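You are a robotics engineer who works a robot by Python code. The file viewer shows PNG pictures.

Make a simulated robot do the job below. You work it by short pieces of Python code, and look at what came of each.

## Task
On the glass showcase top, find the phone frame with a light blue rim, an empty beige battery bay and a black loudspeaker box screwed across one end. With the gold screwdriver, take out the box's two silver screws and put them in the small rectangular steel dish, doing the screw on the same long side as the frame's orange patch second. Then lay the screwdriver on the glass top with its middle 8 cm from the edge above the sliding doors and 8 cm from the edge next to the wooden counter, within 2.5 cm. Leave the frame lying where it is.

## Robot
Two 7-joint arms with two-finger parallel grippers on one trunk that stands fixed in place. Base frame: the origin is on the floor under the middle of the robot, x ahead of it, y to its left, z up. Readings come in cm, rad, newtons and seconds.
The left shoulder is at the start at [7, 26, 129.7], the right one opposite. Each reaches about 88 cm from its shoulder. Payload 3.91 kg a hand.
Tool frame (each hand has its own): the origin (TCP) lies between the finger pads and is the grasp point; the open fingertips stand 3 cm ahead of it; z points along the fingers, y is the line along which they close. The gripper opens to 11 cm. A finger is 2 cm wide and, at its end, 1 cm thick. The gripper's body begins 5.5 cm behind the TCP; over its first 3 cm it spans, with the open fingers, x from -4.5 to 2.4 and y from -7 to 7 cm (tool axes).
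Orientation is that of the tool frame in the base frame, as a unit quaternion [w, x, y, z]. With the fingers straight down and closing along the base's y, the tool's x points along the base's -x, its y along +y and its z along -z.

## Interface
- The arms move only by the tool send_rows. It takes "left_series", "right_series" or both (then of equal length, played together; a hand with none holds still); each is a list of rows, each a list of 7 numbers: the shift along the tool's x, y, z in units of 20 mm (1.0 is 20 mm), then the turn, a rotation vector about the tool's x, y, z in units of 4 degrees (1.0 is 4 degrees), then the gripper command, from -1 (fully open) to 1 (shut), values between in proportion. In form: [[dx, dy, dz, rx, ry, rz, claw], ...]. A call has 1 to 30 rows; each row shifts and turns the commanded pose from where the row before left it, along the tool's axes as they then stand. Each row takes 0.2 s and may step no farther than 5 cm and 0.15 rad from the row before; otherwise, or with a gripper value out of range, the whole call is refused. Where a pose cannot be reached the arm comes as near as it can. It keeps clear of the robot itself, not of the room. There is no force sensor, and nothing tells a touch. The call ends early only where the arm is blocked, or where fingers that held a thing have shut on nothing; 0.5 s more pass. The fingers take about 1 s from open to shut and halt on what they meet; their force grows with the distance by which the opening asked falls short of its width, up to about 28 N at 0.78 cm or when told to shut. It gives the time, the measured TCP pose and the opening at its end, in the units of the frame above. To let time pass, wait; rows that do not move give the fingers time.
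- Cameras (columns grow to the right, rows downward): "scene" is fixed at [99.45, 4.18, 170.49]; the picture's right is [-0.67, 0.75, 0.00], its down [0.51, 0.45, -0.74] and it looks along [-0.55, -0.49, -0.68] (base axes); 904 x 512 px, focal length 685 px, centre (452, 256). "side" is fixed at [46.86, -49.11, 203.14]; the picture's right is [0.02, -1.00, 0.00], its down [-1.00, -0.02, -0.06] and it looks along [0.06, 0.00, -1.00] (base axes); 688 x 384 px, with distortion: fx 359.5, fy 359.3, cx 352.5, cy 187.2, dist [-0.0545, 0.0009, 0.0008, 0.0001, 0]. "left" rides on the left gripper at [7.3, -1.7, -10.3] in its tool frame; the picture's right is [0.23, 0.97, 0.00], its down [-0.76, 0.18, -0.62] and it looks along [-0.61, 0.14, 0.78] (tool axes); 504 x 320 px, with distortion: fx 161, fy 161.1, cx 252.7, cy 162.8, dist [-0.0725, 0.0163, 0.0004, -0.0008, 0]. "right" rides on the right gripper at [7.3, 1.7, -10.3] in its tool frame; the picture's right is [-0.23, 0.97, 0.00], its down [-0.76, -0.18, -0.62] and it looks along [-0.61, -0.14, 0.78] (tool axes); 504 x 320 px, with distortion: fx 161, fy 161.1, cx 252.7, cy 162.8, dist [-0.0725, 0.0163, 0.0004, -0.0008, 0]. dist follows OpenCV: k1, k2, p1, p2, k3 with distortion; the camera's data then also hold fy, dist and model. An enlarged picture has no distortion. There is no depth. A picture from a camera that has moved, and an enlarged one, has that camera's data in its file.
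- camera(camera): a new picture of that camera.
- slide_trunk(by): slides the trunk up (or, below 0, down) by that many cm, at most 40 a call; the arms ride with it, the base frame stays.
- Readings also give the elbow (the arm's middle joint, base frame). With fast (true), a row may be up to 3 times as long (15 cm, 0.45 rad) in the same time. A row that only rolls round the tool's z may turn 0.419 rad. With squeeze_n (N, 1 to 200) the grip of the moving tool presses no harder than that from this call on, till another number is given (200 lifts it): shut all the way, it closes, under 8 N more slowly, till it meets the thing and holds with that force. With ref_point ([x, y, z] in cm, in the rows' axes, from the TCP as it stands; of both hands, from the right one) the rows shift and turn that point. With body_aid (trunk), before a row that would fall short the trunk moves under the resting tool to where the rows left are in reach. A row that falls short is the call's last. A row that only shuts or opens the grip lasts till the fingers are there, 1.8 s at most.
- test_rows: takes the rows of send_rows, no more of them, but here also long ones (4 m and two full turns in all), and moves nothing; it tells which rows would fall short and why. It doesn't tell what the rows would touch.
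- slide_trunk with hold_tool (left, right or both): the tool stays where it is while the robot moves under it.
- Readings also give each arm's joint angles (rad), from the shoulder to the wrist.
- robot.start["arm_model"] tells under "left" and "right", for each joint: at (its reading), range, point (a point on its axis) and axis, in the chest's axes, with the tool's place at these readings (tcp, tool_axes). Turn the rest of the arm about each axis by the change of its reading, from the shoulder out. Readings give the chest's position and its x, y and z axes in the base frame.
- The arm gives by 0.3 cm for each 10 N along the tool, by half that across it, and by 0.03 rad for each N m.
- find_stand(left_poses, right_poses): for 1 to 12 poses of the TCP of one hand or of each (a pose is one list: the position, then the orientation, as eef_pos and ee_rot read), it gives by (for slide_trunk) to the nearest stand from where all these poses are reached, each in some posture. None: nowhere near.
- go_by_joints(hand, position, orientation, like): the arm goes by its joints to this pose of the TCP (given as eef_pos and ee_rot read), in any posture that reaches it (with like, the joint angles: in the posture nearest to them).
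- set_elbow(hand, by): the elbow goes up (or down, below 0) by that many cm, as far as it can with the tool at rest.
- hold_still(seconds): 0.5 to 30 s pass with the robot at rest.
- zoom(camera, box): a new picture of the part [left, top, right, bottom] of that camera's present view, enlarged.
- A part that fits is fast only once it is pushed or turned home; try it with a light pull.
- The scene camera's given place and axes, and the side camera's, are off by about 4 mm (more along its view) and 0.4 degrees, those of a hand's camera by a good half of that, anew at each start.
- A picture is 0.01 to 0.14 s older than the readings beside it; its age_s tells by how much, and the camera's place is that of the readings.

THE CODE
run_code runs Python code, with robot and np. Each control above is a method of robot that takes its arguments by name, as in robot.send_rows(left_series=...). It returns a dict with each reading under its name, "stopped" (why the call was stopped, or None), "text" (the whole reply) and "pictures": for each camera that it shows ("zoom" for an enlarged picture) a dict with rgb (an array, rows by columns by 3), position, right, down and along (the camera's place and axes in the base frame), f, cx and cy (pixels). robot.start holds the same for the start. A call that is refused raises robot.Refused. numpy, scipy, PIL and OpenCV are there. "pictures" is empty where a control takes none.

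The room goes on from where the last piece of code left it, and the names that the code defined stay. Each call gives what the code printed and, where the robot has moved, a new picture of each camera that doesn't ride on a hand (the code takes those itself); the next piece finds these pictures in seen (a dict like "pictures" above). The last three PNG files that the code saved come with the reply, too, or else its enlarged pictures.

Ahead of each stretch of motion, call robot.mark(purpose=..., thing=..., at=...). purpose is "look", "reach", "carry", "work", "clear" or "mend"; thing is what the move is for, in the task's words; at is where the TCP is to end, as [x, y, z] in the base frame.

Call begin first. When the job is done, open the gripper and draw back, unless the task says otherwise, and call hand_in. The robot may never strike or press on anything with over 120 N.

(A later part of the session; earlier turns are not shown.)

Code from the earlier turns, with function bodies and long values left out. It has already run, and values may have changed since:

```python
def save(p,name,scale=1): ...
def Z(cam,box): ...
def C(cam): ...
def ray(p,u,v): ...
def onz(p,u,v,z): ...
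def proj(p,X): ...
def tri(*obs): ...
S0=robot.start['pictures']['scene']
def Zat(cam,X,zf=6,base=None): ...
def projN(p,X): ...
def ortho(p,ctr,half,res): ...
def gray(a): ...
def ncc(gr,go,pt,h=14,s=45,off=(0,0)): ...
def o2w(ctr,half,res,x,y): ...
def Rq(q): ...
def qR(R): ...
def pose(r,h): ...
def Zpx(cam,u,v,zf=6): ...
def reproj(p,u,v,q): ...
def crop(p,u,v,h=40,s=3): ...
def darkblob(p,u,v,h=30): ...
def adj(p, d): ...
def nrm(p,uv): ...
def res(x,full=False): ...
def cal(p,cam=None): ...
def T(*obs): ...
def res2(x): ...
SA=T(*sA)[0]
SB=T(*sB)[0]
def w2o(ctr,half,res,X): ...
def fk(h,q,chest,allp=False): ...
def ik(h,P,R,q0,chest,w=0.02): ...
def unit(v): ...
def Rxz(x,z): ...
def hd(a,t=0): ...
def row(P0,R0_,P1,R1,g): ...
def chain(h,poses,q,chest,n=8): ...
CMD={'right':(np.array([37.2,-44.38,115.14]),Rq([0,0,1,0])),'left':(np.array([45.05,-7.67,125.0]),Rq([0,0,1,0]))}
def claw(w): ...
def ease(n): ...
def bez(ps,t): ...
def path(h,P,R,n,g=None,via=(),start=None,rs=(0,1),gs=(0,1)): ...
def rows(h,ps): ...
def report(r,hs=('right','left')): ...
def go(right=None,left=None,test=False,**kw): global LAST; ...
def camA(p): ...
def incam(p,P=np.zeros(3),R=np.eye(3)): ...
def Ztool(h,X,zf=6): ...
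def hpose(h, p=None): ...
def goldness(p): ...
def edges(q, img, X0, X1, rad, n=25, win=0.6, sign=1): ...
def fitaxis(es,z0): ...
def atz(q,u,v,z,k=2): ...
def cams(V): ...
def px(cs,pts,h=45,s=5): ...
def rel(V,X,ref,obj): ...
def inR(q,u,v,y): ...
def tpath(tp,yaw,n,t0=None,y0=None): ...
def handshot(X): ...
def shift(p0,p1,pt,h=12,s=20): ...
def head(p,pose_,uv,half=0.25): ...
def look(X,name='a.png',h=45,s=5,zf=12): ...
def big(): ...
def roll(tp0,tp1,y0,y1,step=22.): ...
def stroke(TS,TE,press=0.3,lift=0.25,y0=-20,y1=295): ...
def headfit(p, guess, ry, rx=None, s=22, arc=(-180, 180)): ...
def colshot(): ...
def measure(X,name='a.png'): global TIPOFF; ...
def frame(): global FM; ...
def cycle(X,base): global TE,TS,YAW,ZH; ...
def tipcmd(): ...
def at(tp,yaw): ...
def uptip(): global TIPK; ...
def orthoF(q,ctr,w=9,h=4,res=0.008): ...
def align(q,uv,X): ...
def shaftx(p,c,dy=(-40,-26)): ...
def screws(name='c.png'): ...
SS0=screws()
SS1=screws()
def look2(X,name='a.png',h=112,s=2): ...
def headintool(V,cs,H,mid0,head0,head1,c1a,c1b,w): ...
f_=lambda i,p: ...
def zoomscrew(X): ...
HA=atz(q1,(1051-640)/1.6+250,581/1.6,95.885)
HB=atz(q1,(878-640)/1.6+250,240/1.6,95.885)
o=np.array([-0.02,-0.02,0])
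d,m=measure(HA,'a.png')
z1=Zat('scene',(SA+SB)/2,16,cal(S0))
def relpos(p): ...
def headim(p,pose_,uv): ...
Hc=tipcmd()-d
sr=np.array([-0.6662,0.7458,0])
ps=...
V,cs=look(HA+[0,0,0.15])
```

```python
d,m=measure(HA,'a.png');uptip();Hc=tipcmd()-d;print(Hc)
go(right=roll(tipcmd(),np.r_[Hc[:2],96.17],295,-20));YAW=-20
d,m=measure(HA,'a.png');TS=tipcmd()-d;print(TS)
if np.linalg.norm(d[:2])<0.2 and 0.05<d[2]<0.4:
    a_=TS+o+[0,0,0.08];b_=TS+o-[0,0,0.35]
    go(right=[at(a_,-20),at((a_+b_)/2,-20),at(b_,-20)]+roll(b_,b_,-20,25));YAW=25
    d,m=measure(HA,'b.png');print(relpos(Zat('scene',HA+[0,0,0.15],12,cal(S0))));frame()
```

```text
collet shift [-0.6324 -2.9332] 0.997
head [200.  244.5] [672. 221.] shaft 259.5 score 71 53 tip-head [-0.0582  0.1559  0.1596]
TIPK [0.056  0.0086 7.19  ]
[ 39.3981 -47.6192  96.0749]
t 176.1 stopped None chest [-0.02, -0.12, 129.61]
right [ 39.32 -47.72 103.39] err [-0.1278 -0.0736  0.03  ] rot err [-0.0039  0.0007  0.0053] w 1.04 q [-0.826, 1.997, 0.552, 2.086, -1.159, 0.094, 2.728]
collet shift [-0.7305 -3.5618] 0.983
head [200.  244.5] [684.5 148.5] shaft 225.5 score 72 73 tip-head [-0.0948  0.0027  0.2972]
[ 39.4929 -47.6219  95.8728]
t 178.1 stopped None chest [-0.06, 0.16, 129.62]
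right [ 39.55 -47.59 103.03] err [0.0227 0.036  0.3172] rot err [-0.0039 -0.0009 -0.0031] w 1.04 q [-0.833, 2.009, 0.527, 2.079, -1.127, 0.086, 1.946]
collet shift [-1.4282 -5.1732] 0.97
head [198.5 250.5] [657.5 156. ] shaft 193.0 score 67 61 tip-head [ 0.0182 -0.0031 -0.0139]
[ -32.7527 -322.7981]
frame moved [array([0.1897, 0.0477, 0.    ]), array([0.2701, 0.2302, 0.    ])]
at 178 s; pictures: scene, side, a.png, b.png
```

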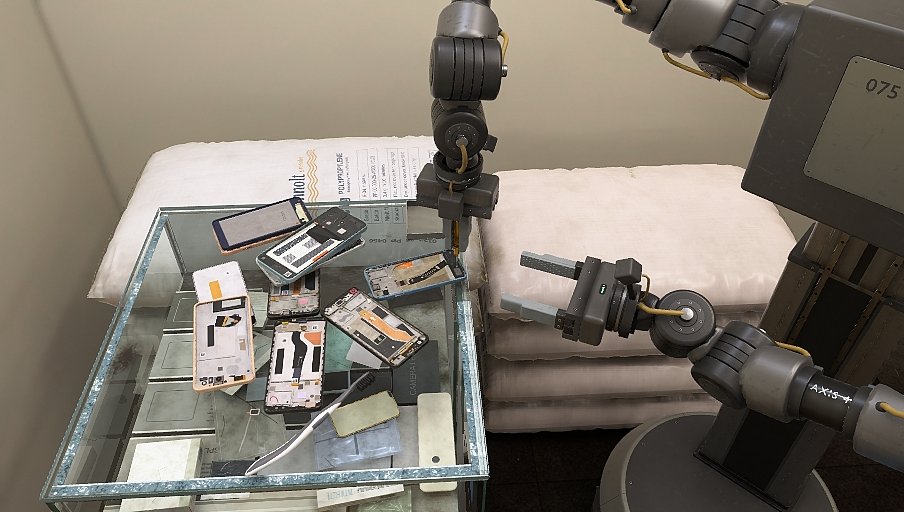

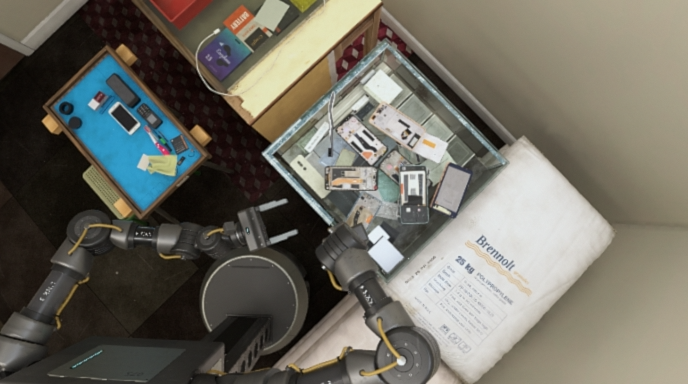

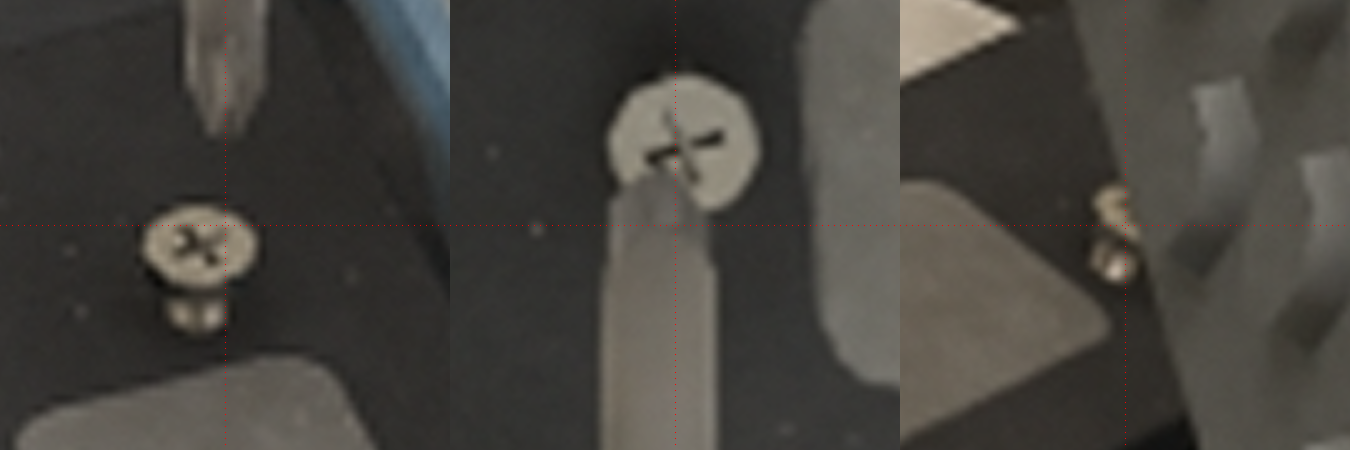

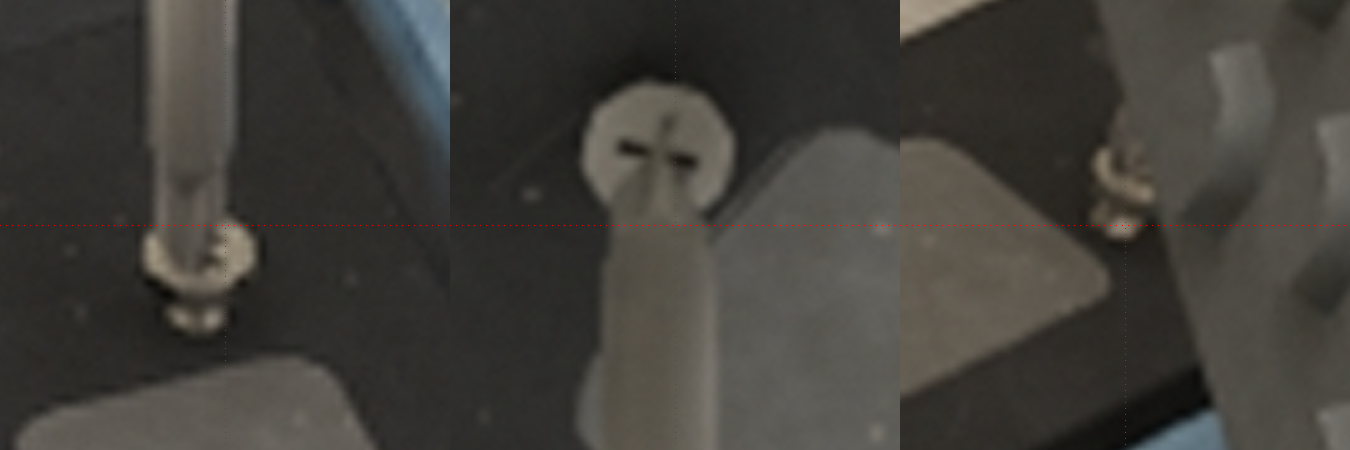

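```python
go(right=roll(b_,b_,25,65));YAW=65
d,m=measure(HA,'a.png');print(relpos(Zat('scene',HA+[0,0,0.15],12,cal(S0))));frame()
```

```text
t 179.1 stopped None chest [-0.05, 0.17, 129.58]
right [ 39.5  -47.58 103.03] err [-0.0043  0.0148  0.3172] rot err [-0.0023 -0.0038 -0.0028] w 1.04 q [-0.81, 2.023, 0.489, 2.084, -1.103, 0.087, 1.253]
collet shift [-0.641  -3.4502] 0.962
head [198.5 250.5] [684.5 176. ] shaft 183.5 score 65 57 tip-head [ 0.0765  0.0163 -0.1502]
[ -33.2525 -323.7946]
frame moved [array([0.1891, 0.0471, 0.    ]), array([0.2708, 0.2298, 0.    ])]
at 180 s; pictures: scene, side, a.png
```

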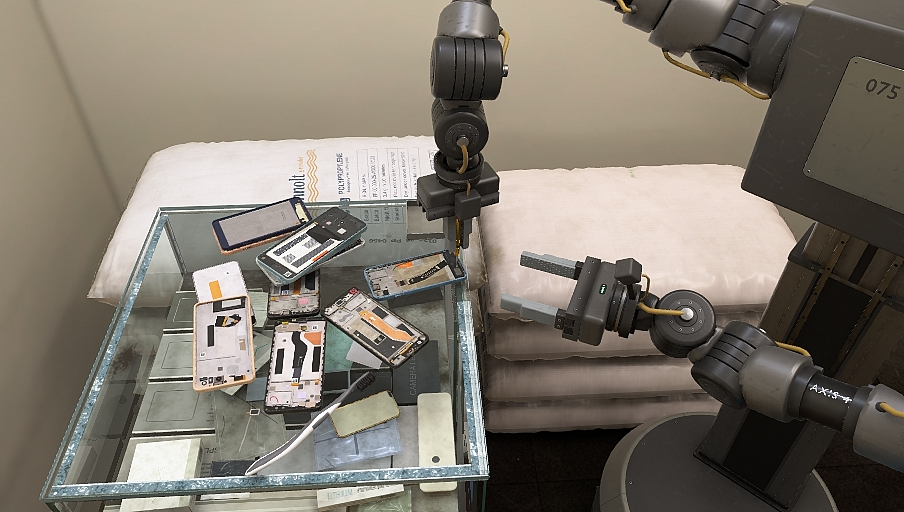

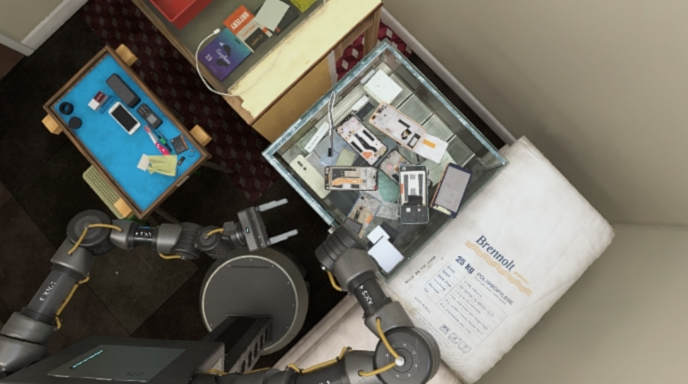

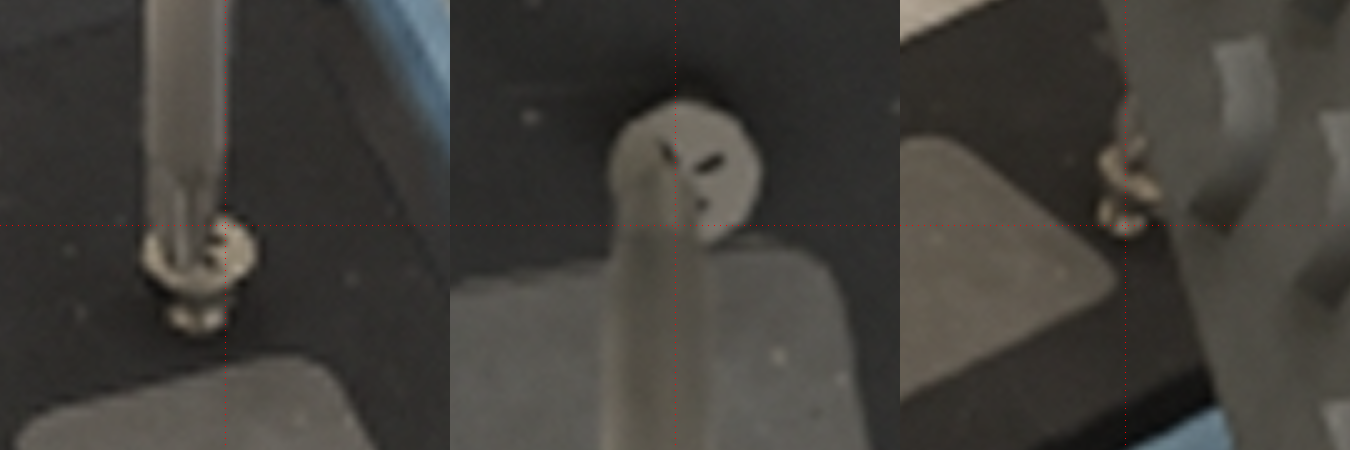

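```python
uptip();t0=tipcmd();go(right=tpath(np.r_[t0[:2]+[-0.02,0.02],96.08],65,2))
V,cs=look(HA+[0,0,0.1]);d,m=measure(HA,'a.png')
```

```text
TIPK [0.0629 0.0101 7.19  ]
t 180.4 stopped None chest [0.1, 0.09, 129.7]
right [ 39.5  -47.69 103.22] err [ 0.0157 -0.1152 -0.05  ] rot err [-0.0034 -0.0021 -0.0012] w 1.04 q [-0.799, 2.023, 0.487, 2.087, -1.108, 0.094, 1.255]
collet shift [-0.1236 -2.6371] 0.966
head [198.5 245. ] [653.5 155.5] shaft 203.5 score 70 64 tip-head [-0.0402 -0.0202  0.2022]
at 180 s; pictures: scene, side, a.png
```

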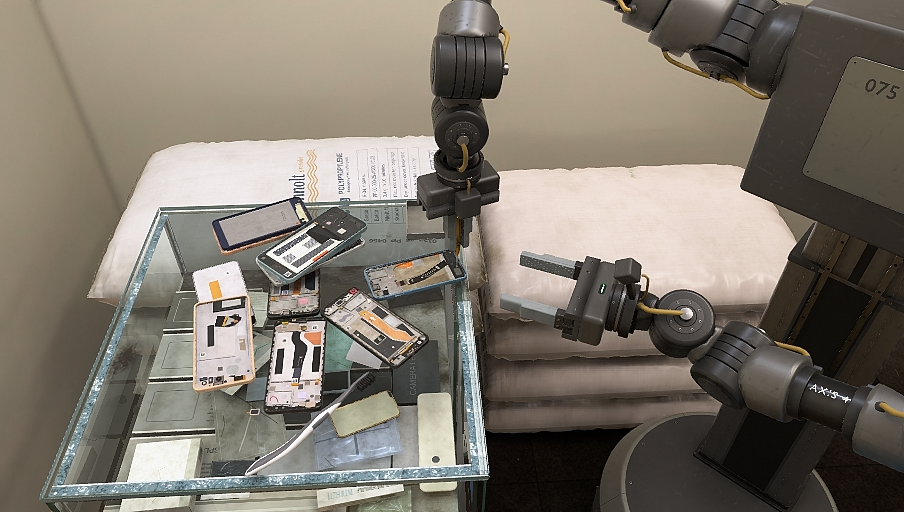

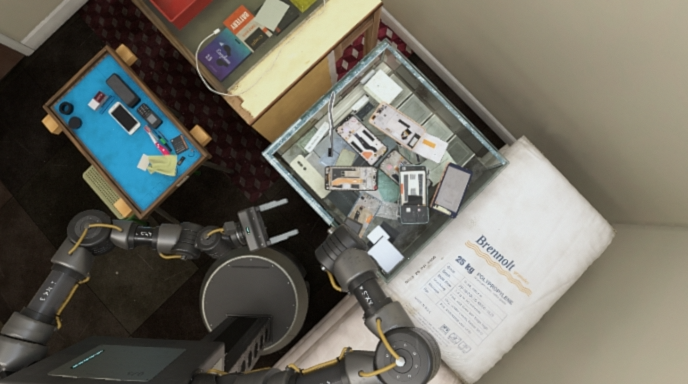

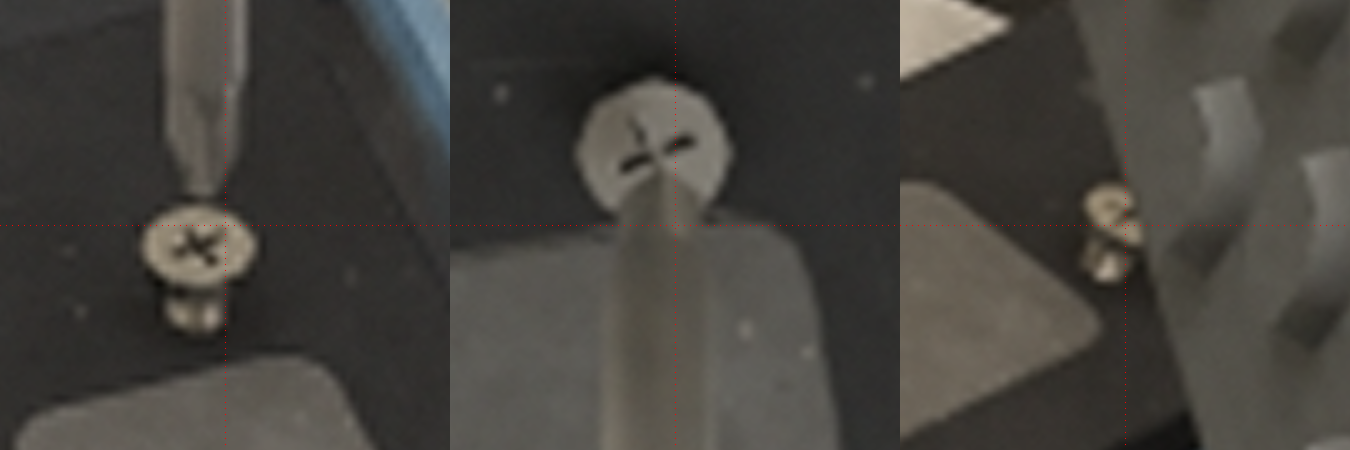

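```python
ref=px(cs,[(198.5,245),(653.5,155.5)])+[None];ob=px(cs,[(203,192),(661,173)])+[None]
dd,f=rel(V,HA,ref,ob);print(dd,f);TS=tipcmd()-dd;print(TS)
a_=TS+o+[0,0,0.06];b_=TS+o-[0,0,0.55]
go(right=[at(a_,65),at(a_-[0,0,.2],65),at(b_,65),at(b_,65)]+tpath(b_,105,6,b_,65));YAW=105
d,m=measure(HA,'a.png');print(relpos(Zat('scene',HA+[0,0,0.15],12,cal(S0))));frame()
```

```text
[-0.0328 -0.0157  0.1594] [-0.0507  0.0032  0.0375  0.0053]
[ 39.4813 -47.6118  95.9206]
t 182.8 stopped None chest [-0.08, 0.03, 129.64]
right [ 39.42 -47.69 103.03] err [-0.0348 -0.1216  0.4694] rot err [ 0.0048 -0.0037 -0.0008] w 1.04 q [-0.798, 2.03, 0.463, 2.08, -1.079, 0.094, 0.55]
collet shift [-0.622  -6.3445] 0.973
head [203.5 258.5] [708.  166.5] shaft 183.5 score 56 57 tip-head [ 0.0937  0.0132 -0.0819]
[ -34.7969 -322.8369]
frame moved [array([0.1837, 0.0675, 0.    ]), array([0.2627, 0.2458, 0.    ])]
at 183 s; pictures: scene, side, a.png
```

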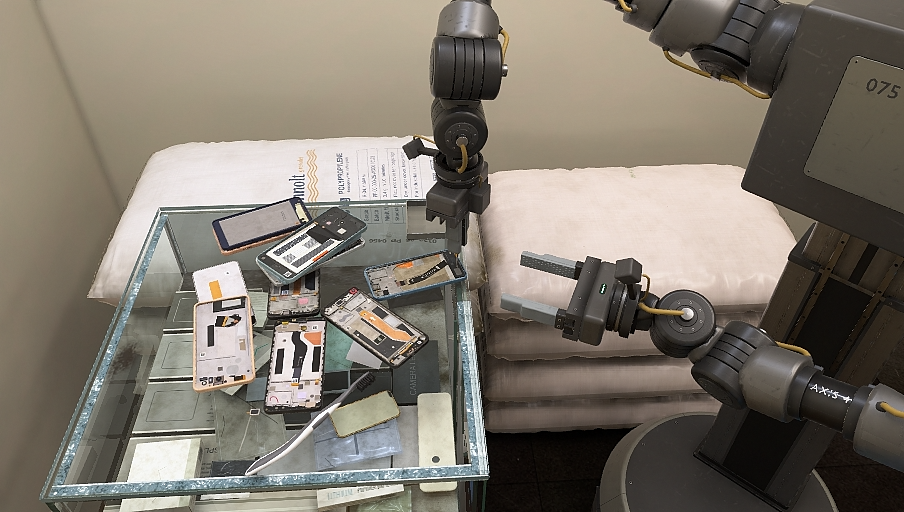

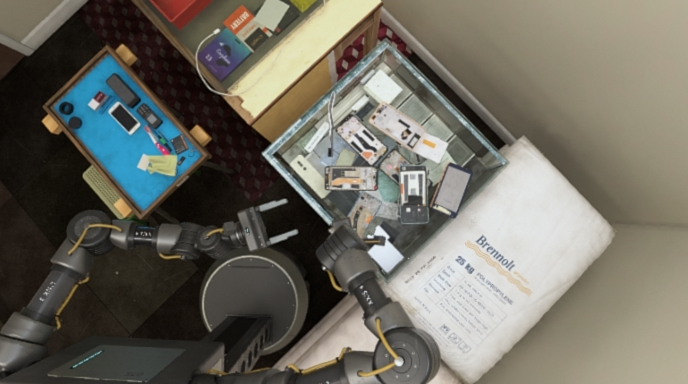

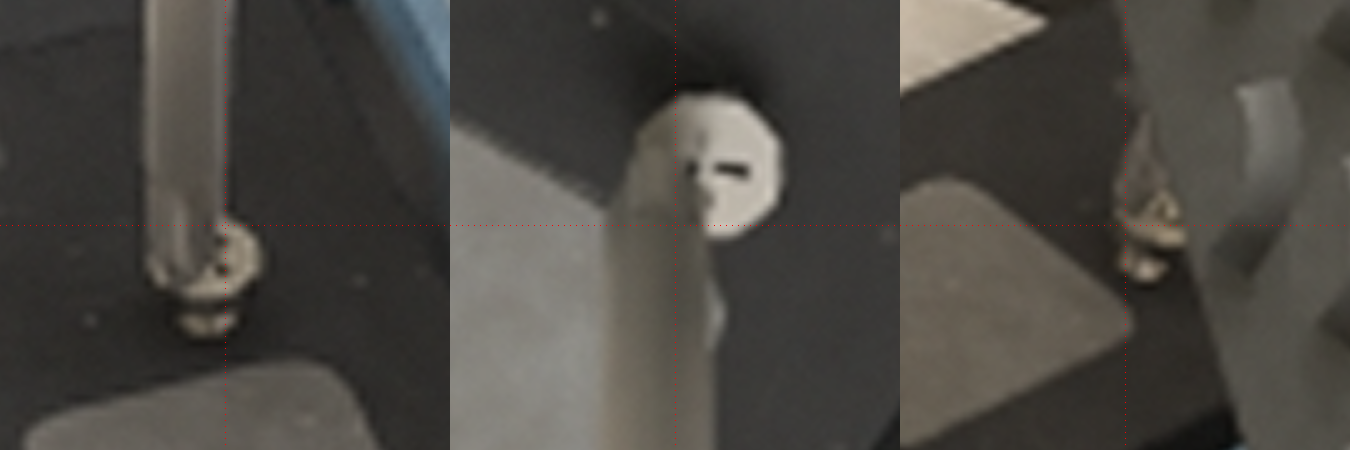

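```python
uptip();t0=tipcmd();go(right=tpath(np.r_[t0[:2]+[-0.01,0.02],96.08],105,2))
d,m=measure(HA,'a.png');TS=tipcmd()-d;print(TS)
if np.linalg.norm(d[:2])<0.15 and 0.05<d[2]<0.35:
    TS[2]=95.92;a_=TS+o+[0,0,0.08];b_=TS+o-[0,0,0.33]
    go(right=[at(a_,105),at((a_+b_)/2,105),at(b_,105)]+roll(b_,b_,105,65));YAW=65
    d,m=measure(HA,'b.png');print(relpos(Zat('scene',HA+[0,0,0.15],12,cal(S0))));frame()
```

```text
TIPK [0.1013 0.0196 7.19  ]
t 183.9 stopped None chest [-0.04, 0.08, 129.55]
right [ 39.46 -47.72 103.36] err [ 0.0152 -0.1716  0.09  ] rot err [ 0.0072 -0.0005  0.002 ] w 1.04 q [-0.785, 2.028, 0.461, 2.087, -1.086, 0.101, 0.553]
collet shift [-1.2211 -6.6807] 0.977
head [207. 246.] [678. 125.] shaft 195.5 score 70 75 tip-head [ 0.0439 -0.0032  0.1373]
[ 39.4082 -47.6481  95.9427]
t 185.4 stopped None chest [-0.08, 0.1, 129.58]
right [ 39.36 -47.68 102.93] err [-0.0888 -0.0955  0.15  ] rot err [-0.0012 -0.0055  0.0033] w 1.04 q [-0.812, 2.016, 0.494, 2.087, -1.105, 0.086, 1.246]
collet shift [-1.1915 -7.1575] 0.959
head [191. 252.] [629.5 193. ] shaft 208.0 score 62 49 tip-head [-0.0501  0.0176 -0.1692]
[ -30.6984 -321.3419]
frame moved [array([0.2157, 0.0362, 0.    ]), array([0.2928, 0.2086, 0.    ])]
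at 185 s; pictures: scene, side, a.png, b.png
```

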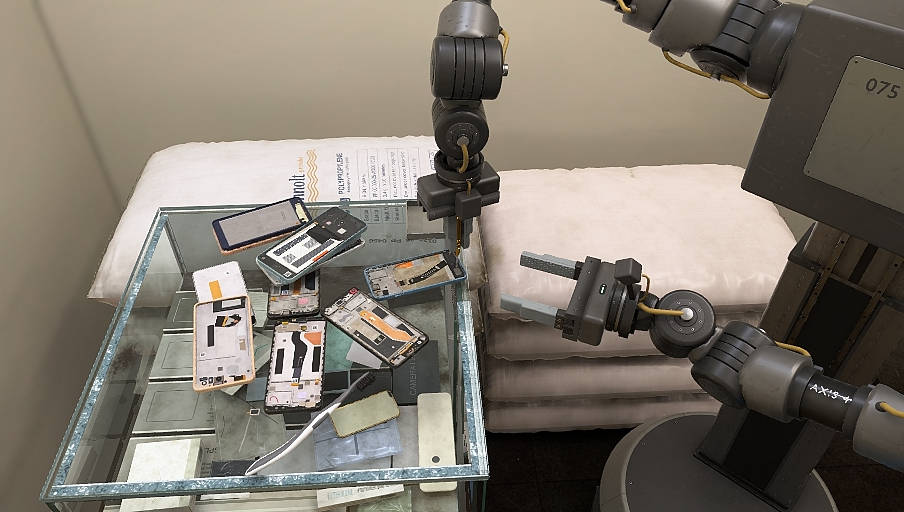

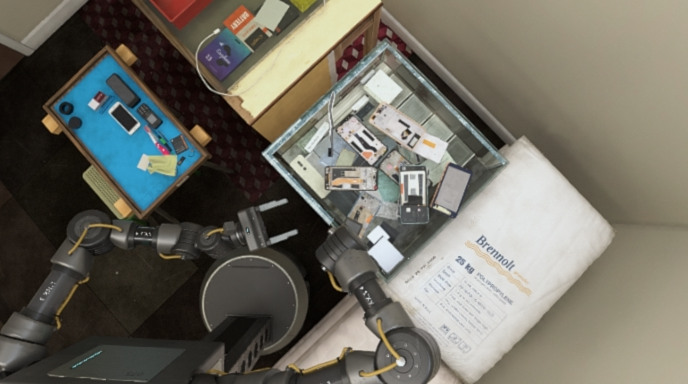

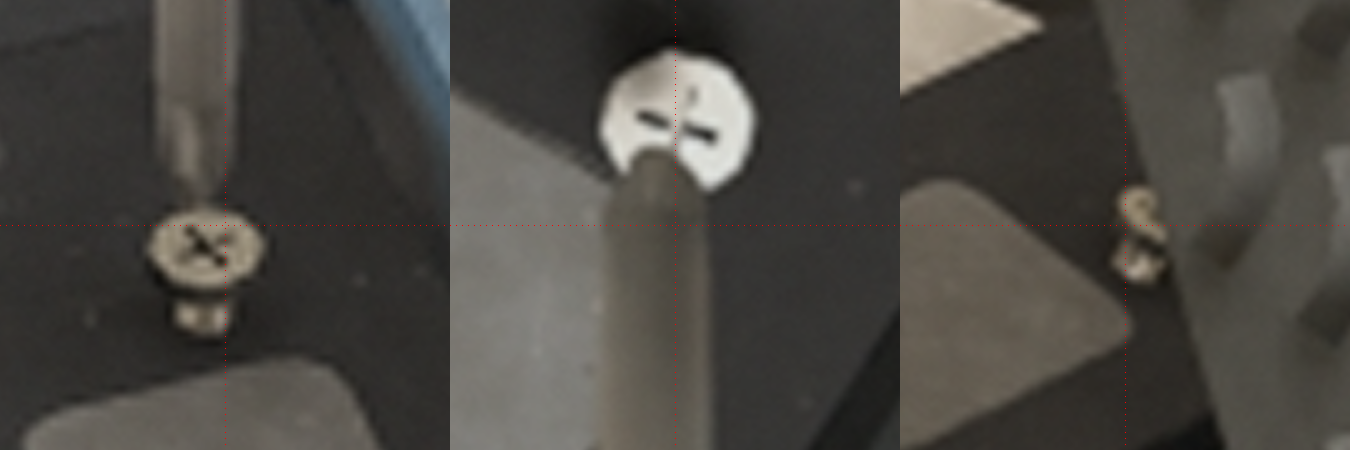

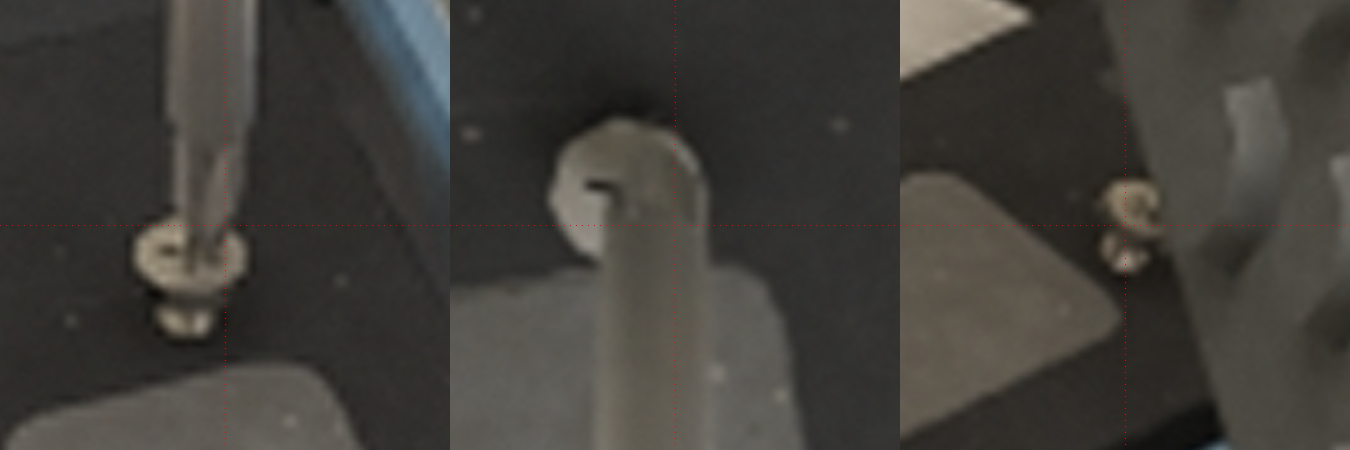

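```python
c_=b_+[0.02,-0.03,0]
go(right=roll(b_,c_,65,-28));YAW=-28
d,m=measure(HA,'a.png');print(relpos(Zat('scene',HA+[0,0,0.15],12,cal(S0))))
go(right=roll(c_,c_,-28,150));YAW=150
d,m=measure(HA,'b.png');print(relpos(Zat('scene',HA+[0,0,0.15],12,cal(S0))));frame()
```

```text
t 187.1 stopped None chest [-0.03, 0.08, 129.7]
right [ 39.49 -47.73 103.03] err [0.0015 0.0329 0.25  ] rot err [ 0.0005 -0.0063  0.0041] w 1.04 q [-0.855, 1.981, 0.574, 2.075, -1.159, 0.077, 2.852]
collet shift [-1.3227 -6.6649] 0.986
head [159.5 233. ] [632.5 194.5] shaft 183.0 score 63 57 tip-head [-0.0147  0.0705 -0.0694]
[ -30.4838 -321.518 ]
t 189.4 stopped None chest [-0.03, 0.04, 129.67]
right [ 39.29 -47.68 103.01] err [-0.0403 -0.0495  0.23  ] rot err [-0.0019  0.0005 -0.0003] w 1.04 q [-0.792, 2.033, 0.454, 2.087, -1.079, 0.093, -0.229]
collet shift [-0.574  -6.8823] 0.983
head [213.5 247. ] [628.5 187.5] shaft 198.0 score 61 59 tip-head [-0.016  -0.0676 -0.0955]
[ -18.2543 -326.3037]
frame moved [array([0.1872, 0.0435, 0.    ]), array([0.2673, 0.2195, 0.    ])]
at 190 s; pictures: scene, side, a.png, b.png
```

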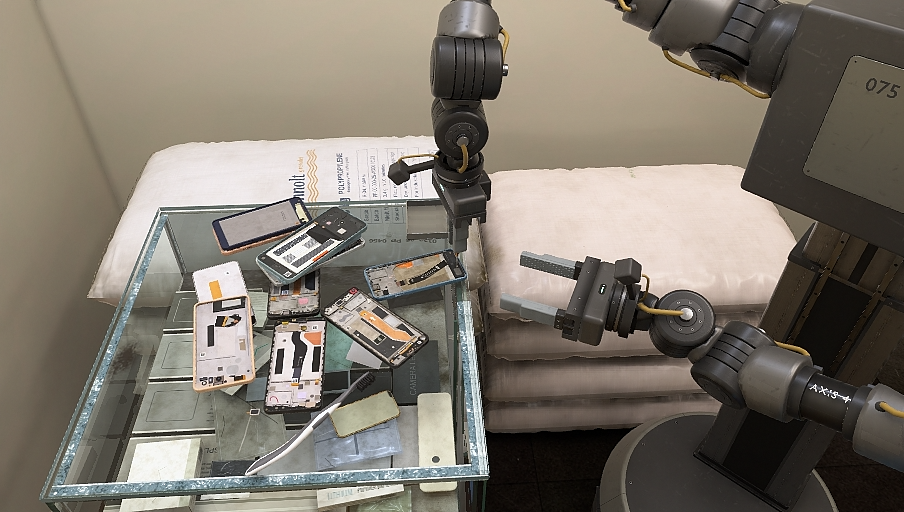

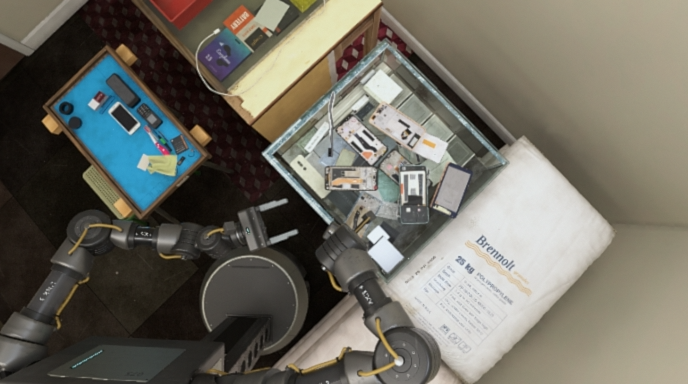

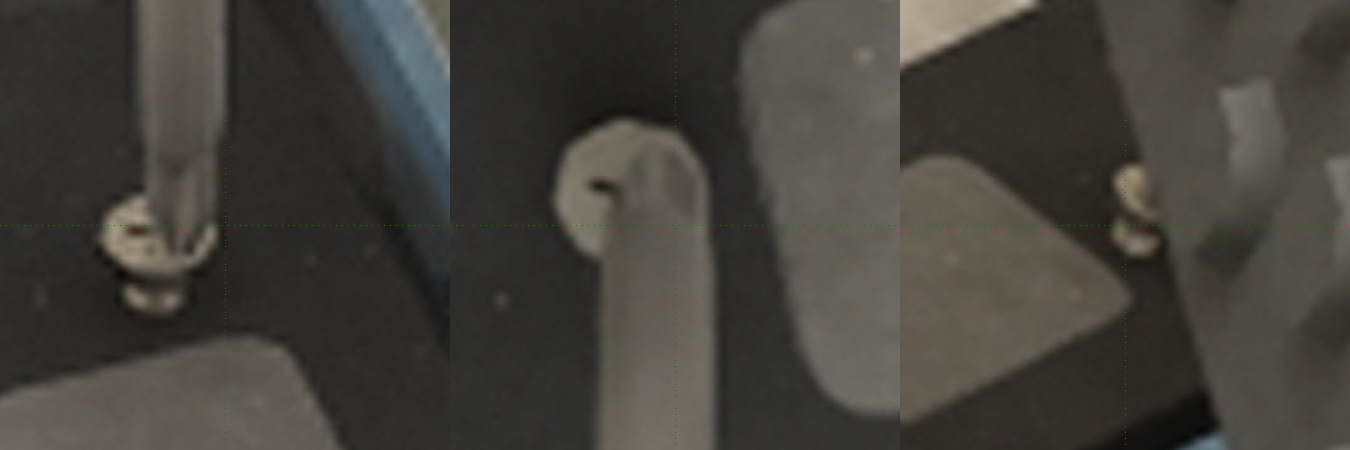

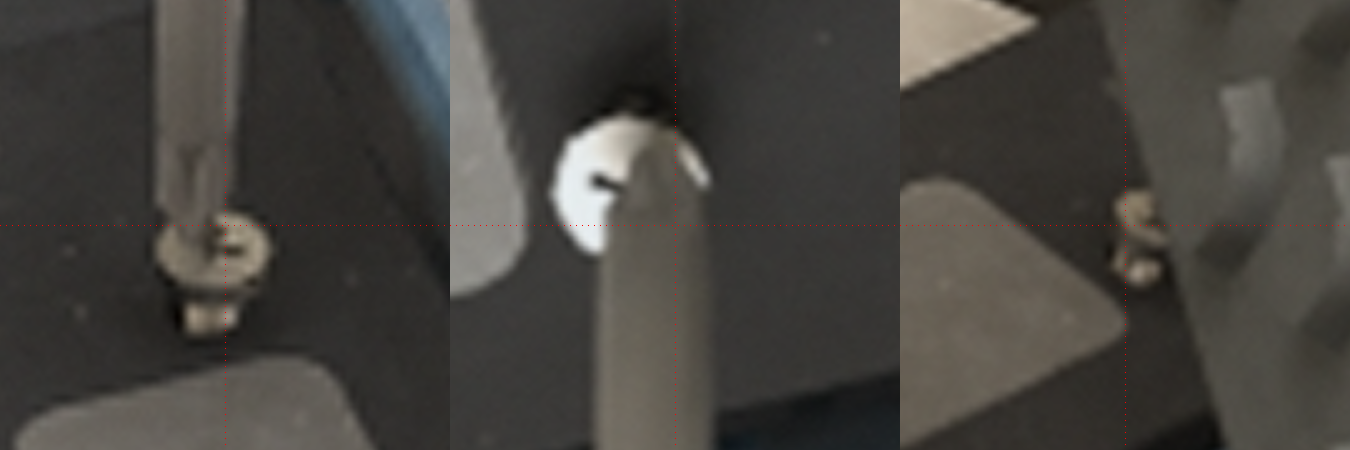

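```python
t0=tipcmd();uptip();t0=tipcmd();up=np.r_[t0[:2],96.25]
go(right=[at(t0+(up-t0)*s,150+15*s) for s in (.3,.65,1)]);YAW=165
d,m=measure(HA,'a.png');print(relpos(Zat('scene',HA+[0,0,0.15],12,cal(S0))));HcA=tipcmd()-d;print(HcA)
upB=np.r_[HcA[:2]+(HB-HA)[:2],96.22]
robot.mark(purpose='mend',thing='second silver screw, by the orange patch',at=list(map(float,at(upB,165)[0])))
go(right=path('right',*at(upB,165)[:2],6,via=[(CMD['right'][0]+at(upB,165)[0])/2+[0,0,.5]]))
d,m=measure(HB,'b.png');print(tipcmd()-d)
def relposB(p):
    q=cal(p);ctr=np.array([38.4,-50.2,95.68]);g=gray(ortho(q,ctr,1.5,0.005)[0])
    m=ncc(GREFB,g,(300,235),85,110);Gp=o2w(ctr,1.5,0.005,m[0],m[1]);k=p['f']/8207
    h,_=headfit(p,proj(q,Gp+[-0.95,-0.45,0.15]),8.2*k,11.6*k,s=9*k,arc=(70,290))
    return (h-proj(q,Gp))/k*5,round(float(m[2]),2)
GREFB=gray(ortho(cal(SS0[0]),np.array([38.4,-50.2,95.68]),1.5,0.005)[0])
for nm,p in (('threaded',SS0[0]),('freed',SS1[0]),('z1',z1),('now',Zat('scene',HB,12,cal(S0)))): print(nm,relposB(p))
```

```text
TIPK [0.1083 0.0219 7.19  ]
t 190.6 stopped None chest [-0.03, 0.02, 129.64]
right [ 39.33 -47.9  103.4 ] err [ 0.0158 -0.2456 -0.04  ] rot err [0.     0.     0.0012] w 1.04 q [-0.763, 2.035, 0.429, 2.093, -1.075, 0.103, -0.496]
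collet shift [-0.2821 -6.9746] 0.982
head [204. 234.] [609.  70.] shaft 210.5 score 68 69 tip-head [-0.0981 -0.0665  0.2577]
[ -26.7417 -337.2536]
[ 39.5113 -47.6371  95.9923]
t 192.3 stopped None chest [-0.02, 0.04, 129.64]
right [ 37.65 -50.72 103.39] err [-0.1467 -0.2531 -0.02  ] rot err [0.     0.     0.0009] w 1.04 q [-0.674, 1.948, 0.368, 2.072, -1.134, 0.098, -0.595]
collet shift [-1.6513 -5.1307] 0.974
head [194. 243.] [667.5  97. ] shaft 174.5 score 71 74 tip-head [ 0.072  -0.0069  0.4646]
[ 37.8236 -50.5091  95.7554]
threaded (array([ 102.2327, -318.02  ]), 1.0)
freed (array([  92.041 , -323.8177]), 0.97)
z1 (array([ 110.7833, -324.9365]), 0.96)
now (array([ 109.9798, -324.9553]), 0.96)
at 192 s; pictures: scene, side, a.png, b.png
```

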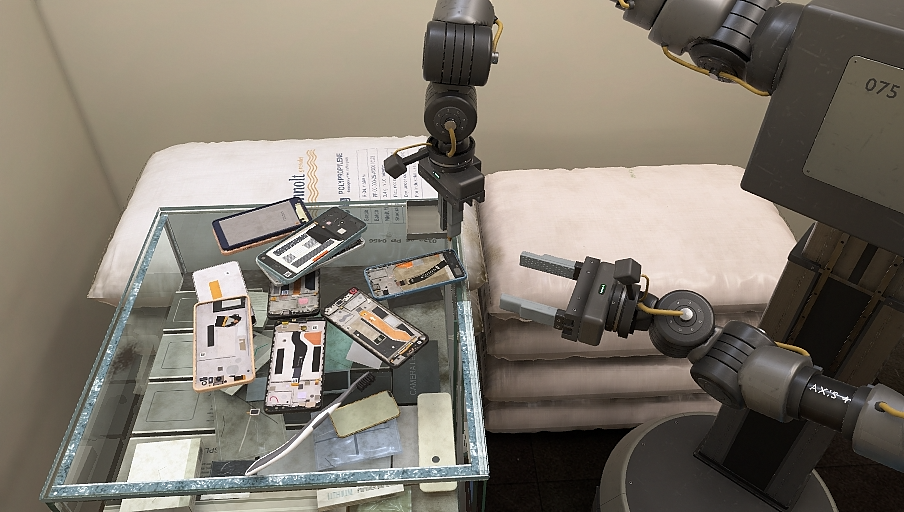

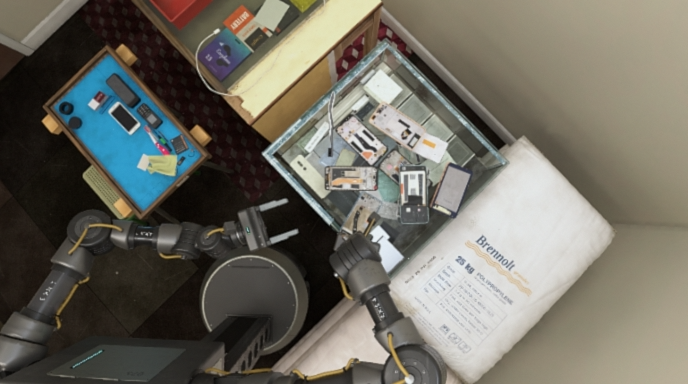

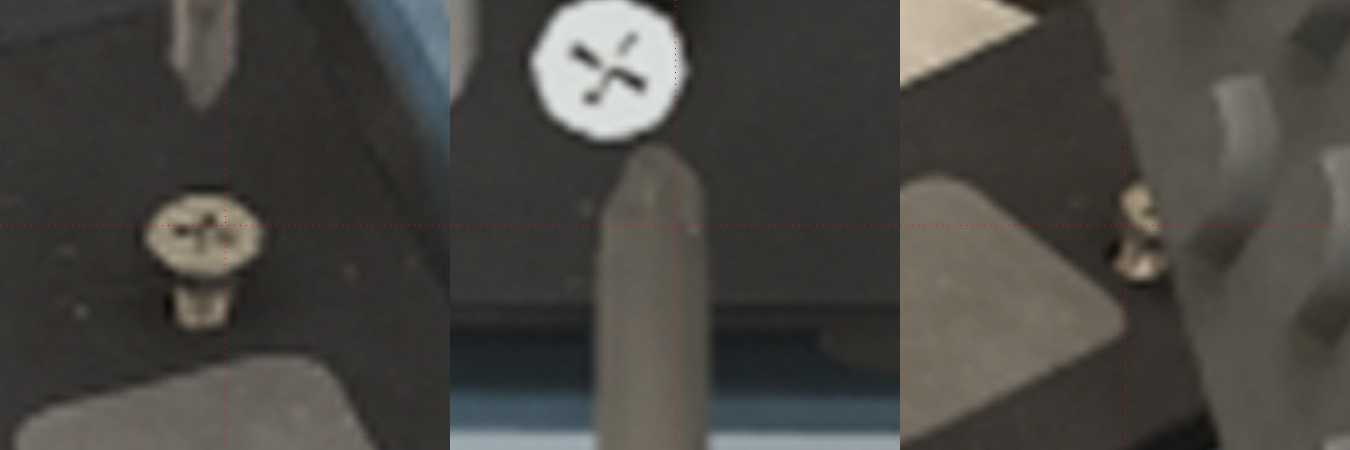

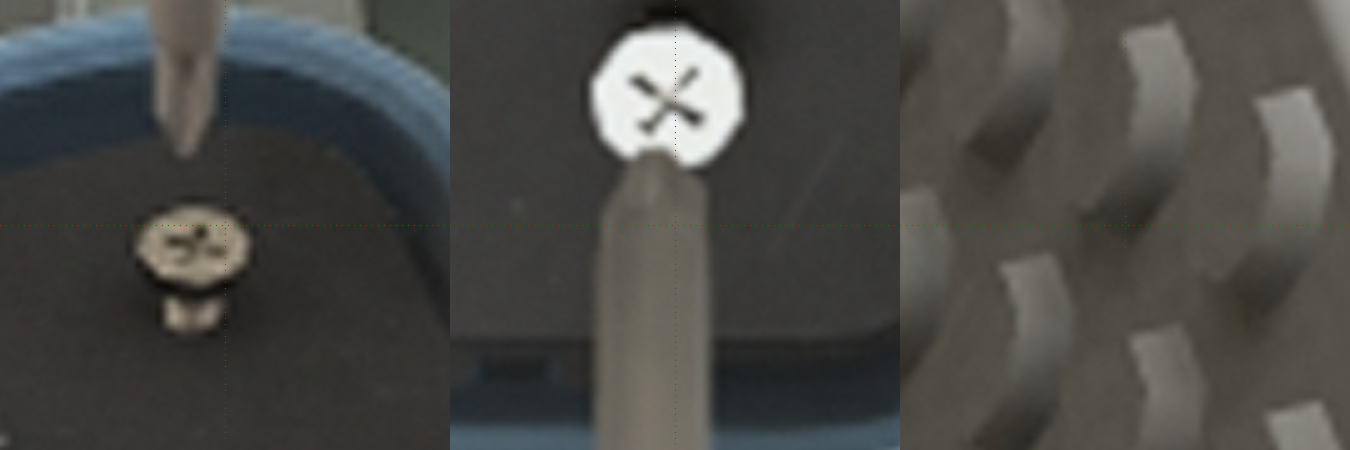

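```python
ref=px(cs,[(194,243),(667.5,97)])+[None];ob=px(cs,[(186,153),(653,155)])+[None]
V,cs=look(HB+[0,0,0.1]);ref=px(cs,[(194,243),(667.5,97)])+[None];ob=px(cs,[(186,153),(653,155)])+[None]
dd,f=rel(V,HB,ref,ob);TS=tipcmd()-dd;print(dd,f,TS)
assert np.linalg.norm(dd[:2])<0.15 and 0.1<dd[2]<0.45
a_=TS+o*0.5+[0,0,0.08];b_=TS+o*0.5-[0,0,0.3]
go(right=[at(a_,165),at((a_+b_)/2,165),at(b_,165)])
look(HB+[0,0,0.1],'a.png');print(relposB(Zat('scene',HB,12,cal(S0))))
go(right=roll(b_,b_,165,140));YAW=140
look(HB+[0,0,0.1],'b.png');print(relposB(Zat('scene',HB,12,cal(S0))))
```

```text
[0.0436 0.008  0.3609] [-0.0741  0.047   0.0033  0.0617] [ 37.8521 -50.524   95.8591]
t 193.2 stopped None chest [-0.15, -0.01, 129.64]
right [ 37.78 -50.56 102.98] err [ 0.0369 -0.0752  0.2309] rot err [-0.0022 -0.0017  0.0012] w 1.04 q [-0.689, 1.95, 0.368, 2.068, -1.122, 0.089, -0.597]
(array([ 102.981 , -321.9573]), 0.96)
t 194.2 stopped None chest [-0.13, -0.02, 129.63]
right [ 37.68 -50.46 102.96] err [-0.0932 -0.0124  0.2109] rot err [-0.0026 -0.0012  0.0066] w 1.04 q [-0.696, 1.95, 0.377, 2.07, -1.127, 0.086, -0.162]
(array([ 103.4831, -320.461 ]), 0.95)
at 194 s; pictures: scene, side, a.png, b.png
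```

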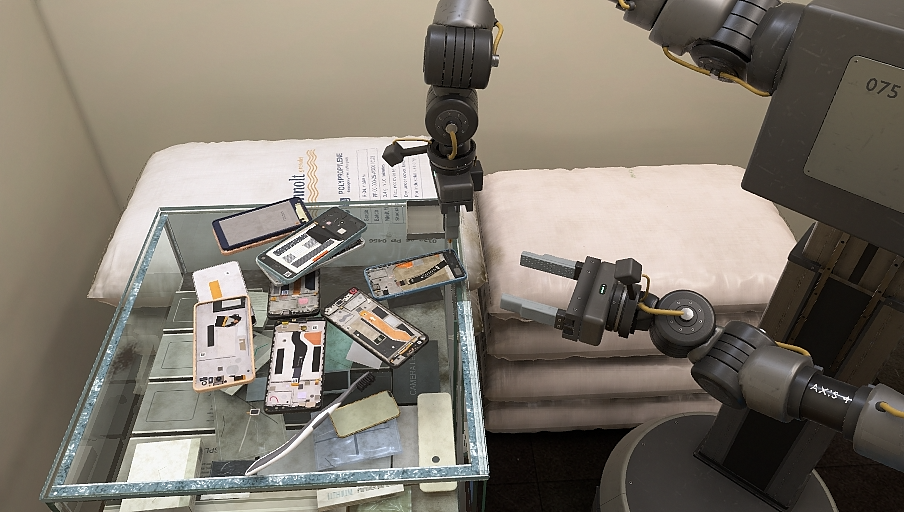

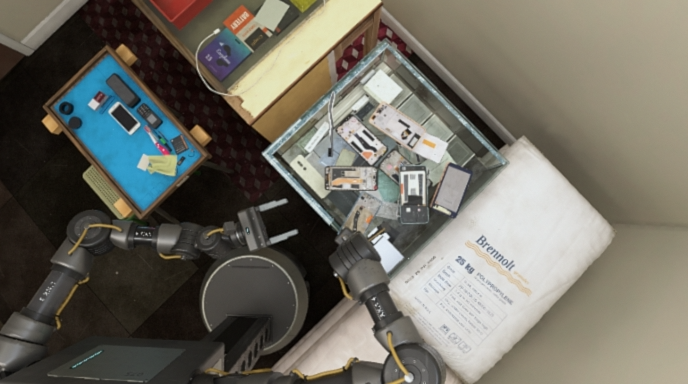

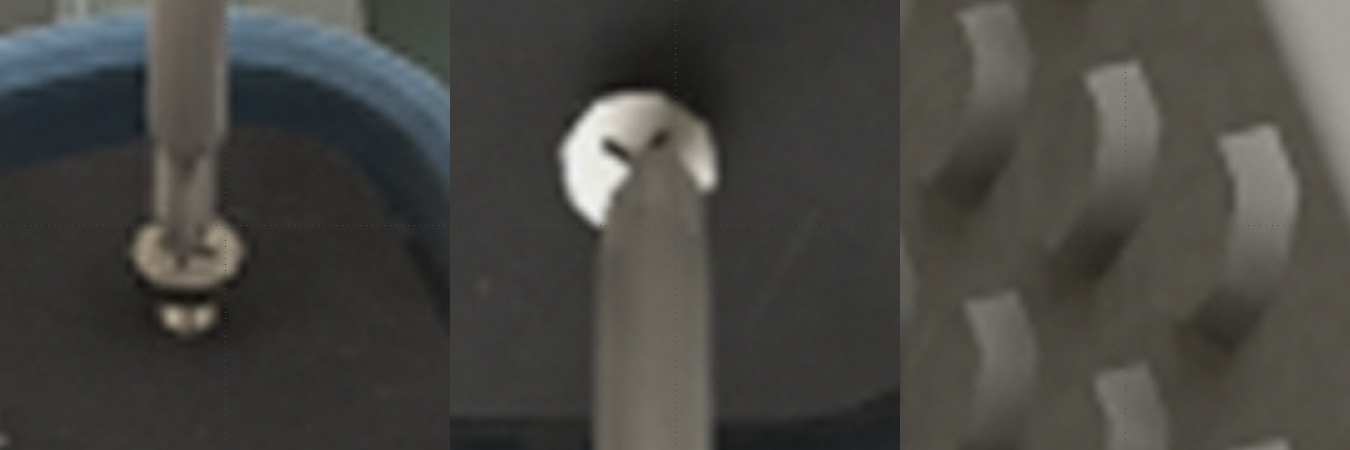

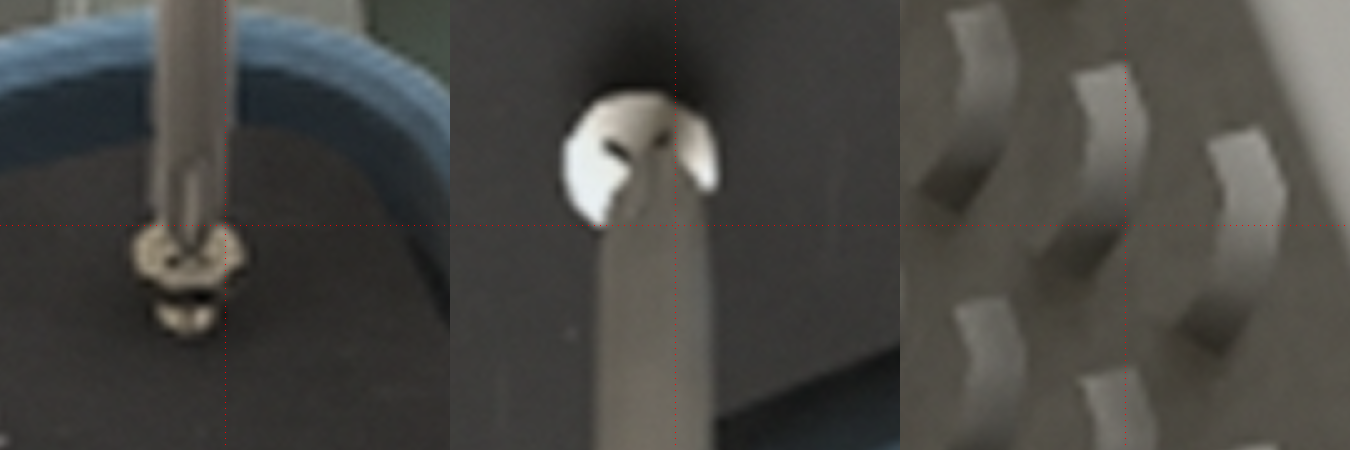

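```python
c_=b_+[0.02,-0.02,0];e_=np.r_[b_[:2],96.25]
go(right=roll(b_,c_,140,25)+roll(c_,b_,25,212)+[at(b_+(e_-b_)*s,212+9*s) for s in (.3,.65,1)]);YAW=221
look(HB+[0,0,0.1],'a.png');print(relposB(Zat('scene',HB,12,cal(S0))),relpos(Zat('scene',HA+[0,0,0.15],12,cal(S0))));frame()
z1=Zat('scene',(SA+SB)/2,16,cal(S0));save(z1['rgb'][:,250:650],'b.png',1.6)
```

```text
t 198.5 stopped None chest [-0.1, -0.06, 129.65]
right [ 37.76 -50.8  103.61] err [ 0.014  -0.2114  0.17  ] rot err [ 0.0026 -0.0012 -0.0006] w 1.04 q [-0.642, 1.969, 0.311, 2.07, -1.096, 0.106, -1.574]
(array([ 112.044 , -330.9274]), 0.96) [ -26.175  -336.7146]
frame moved [array([0.199 , 0.0118, 0.    ]), array([0.2863, 0.2032, 0.    ])]
at 198 s; pictures: scene, side, a.png, b.png
```

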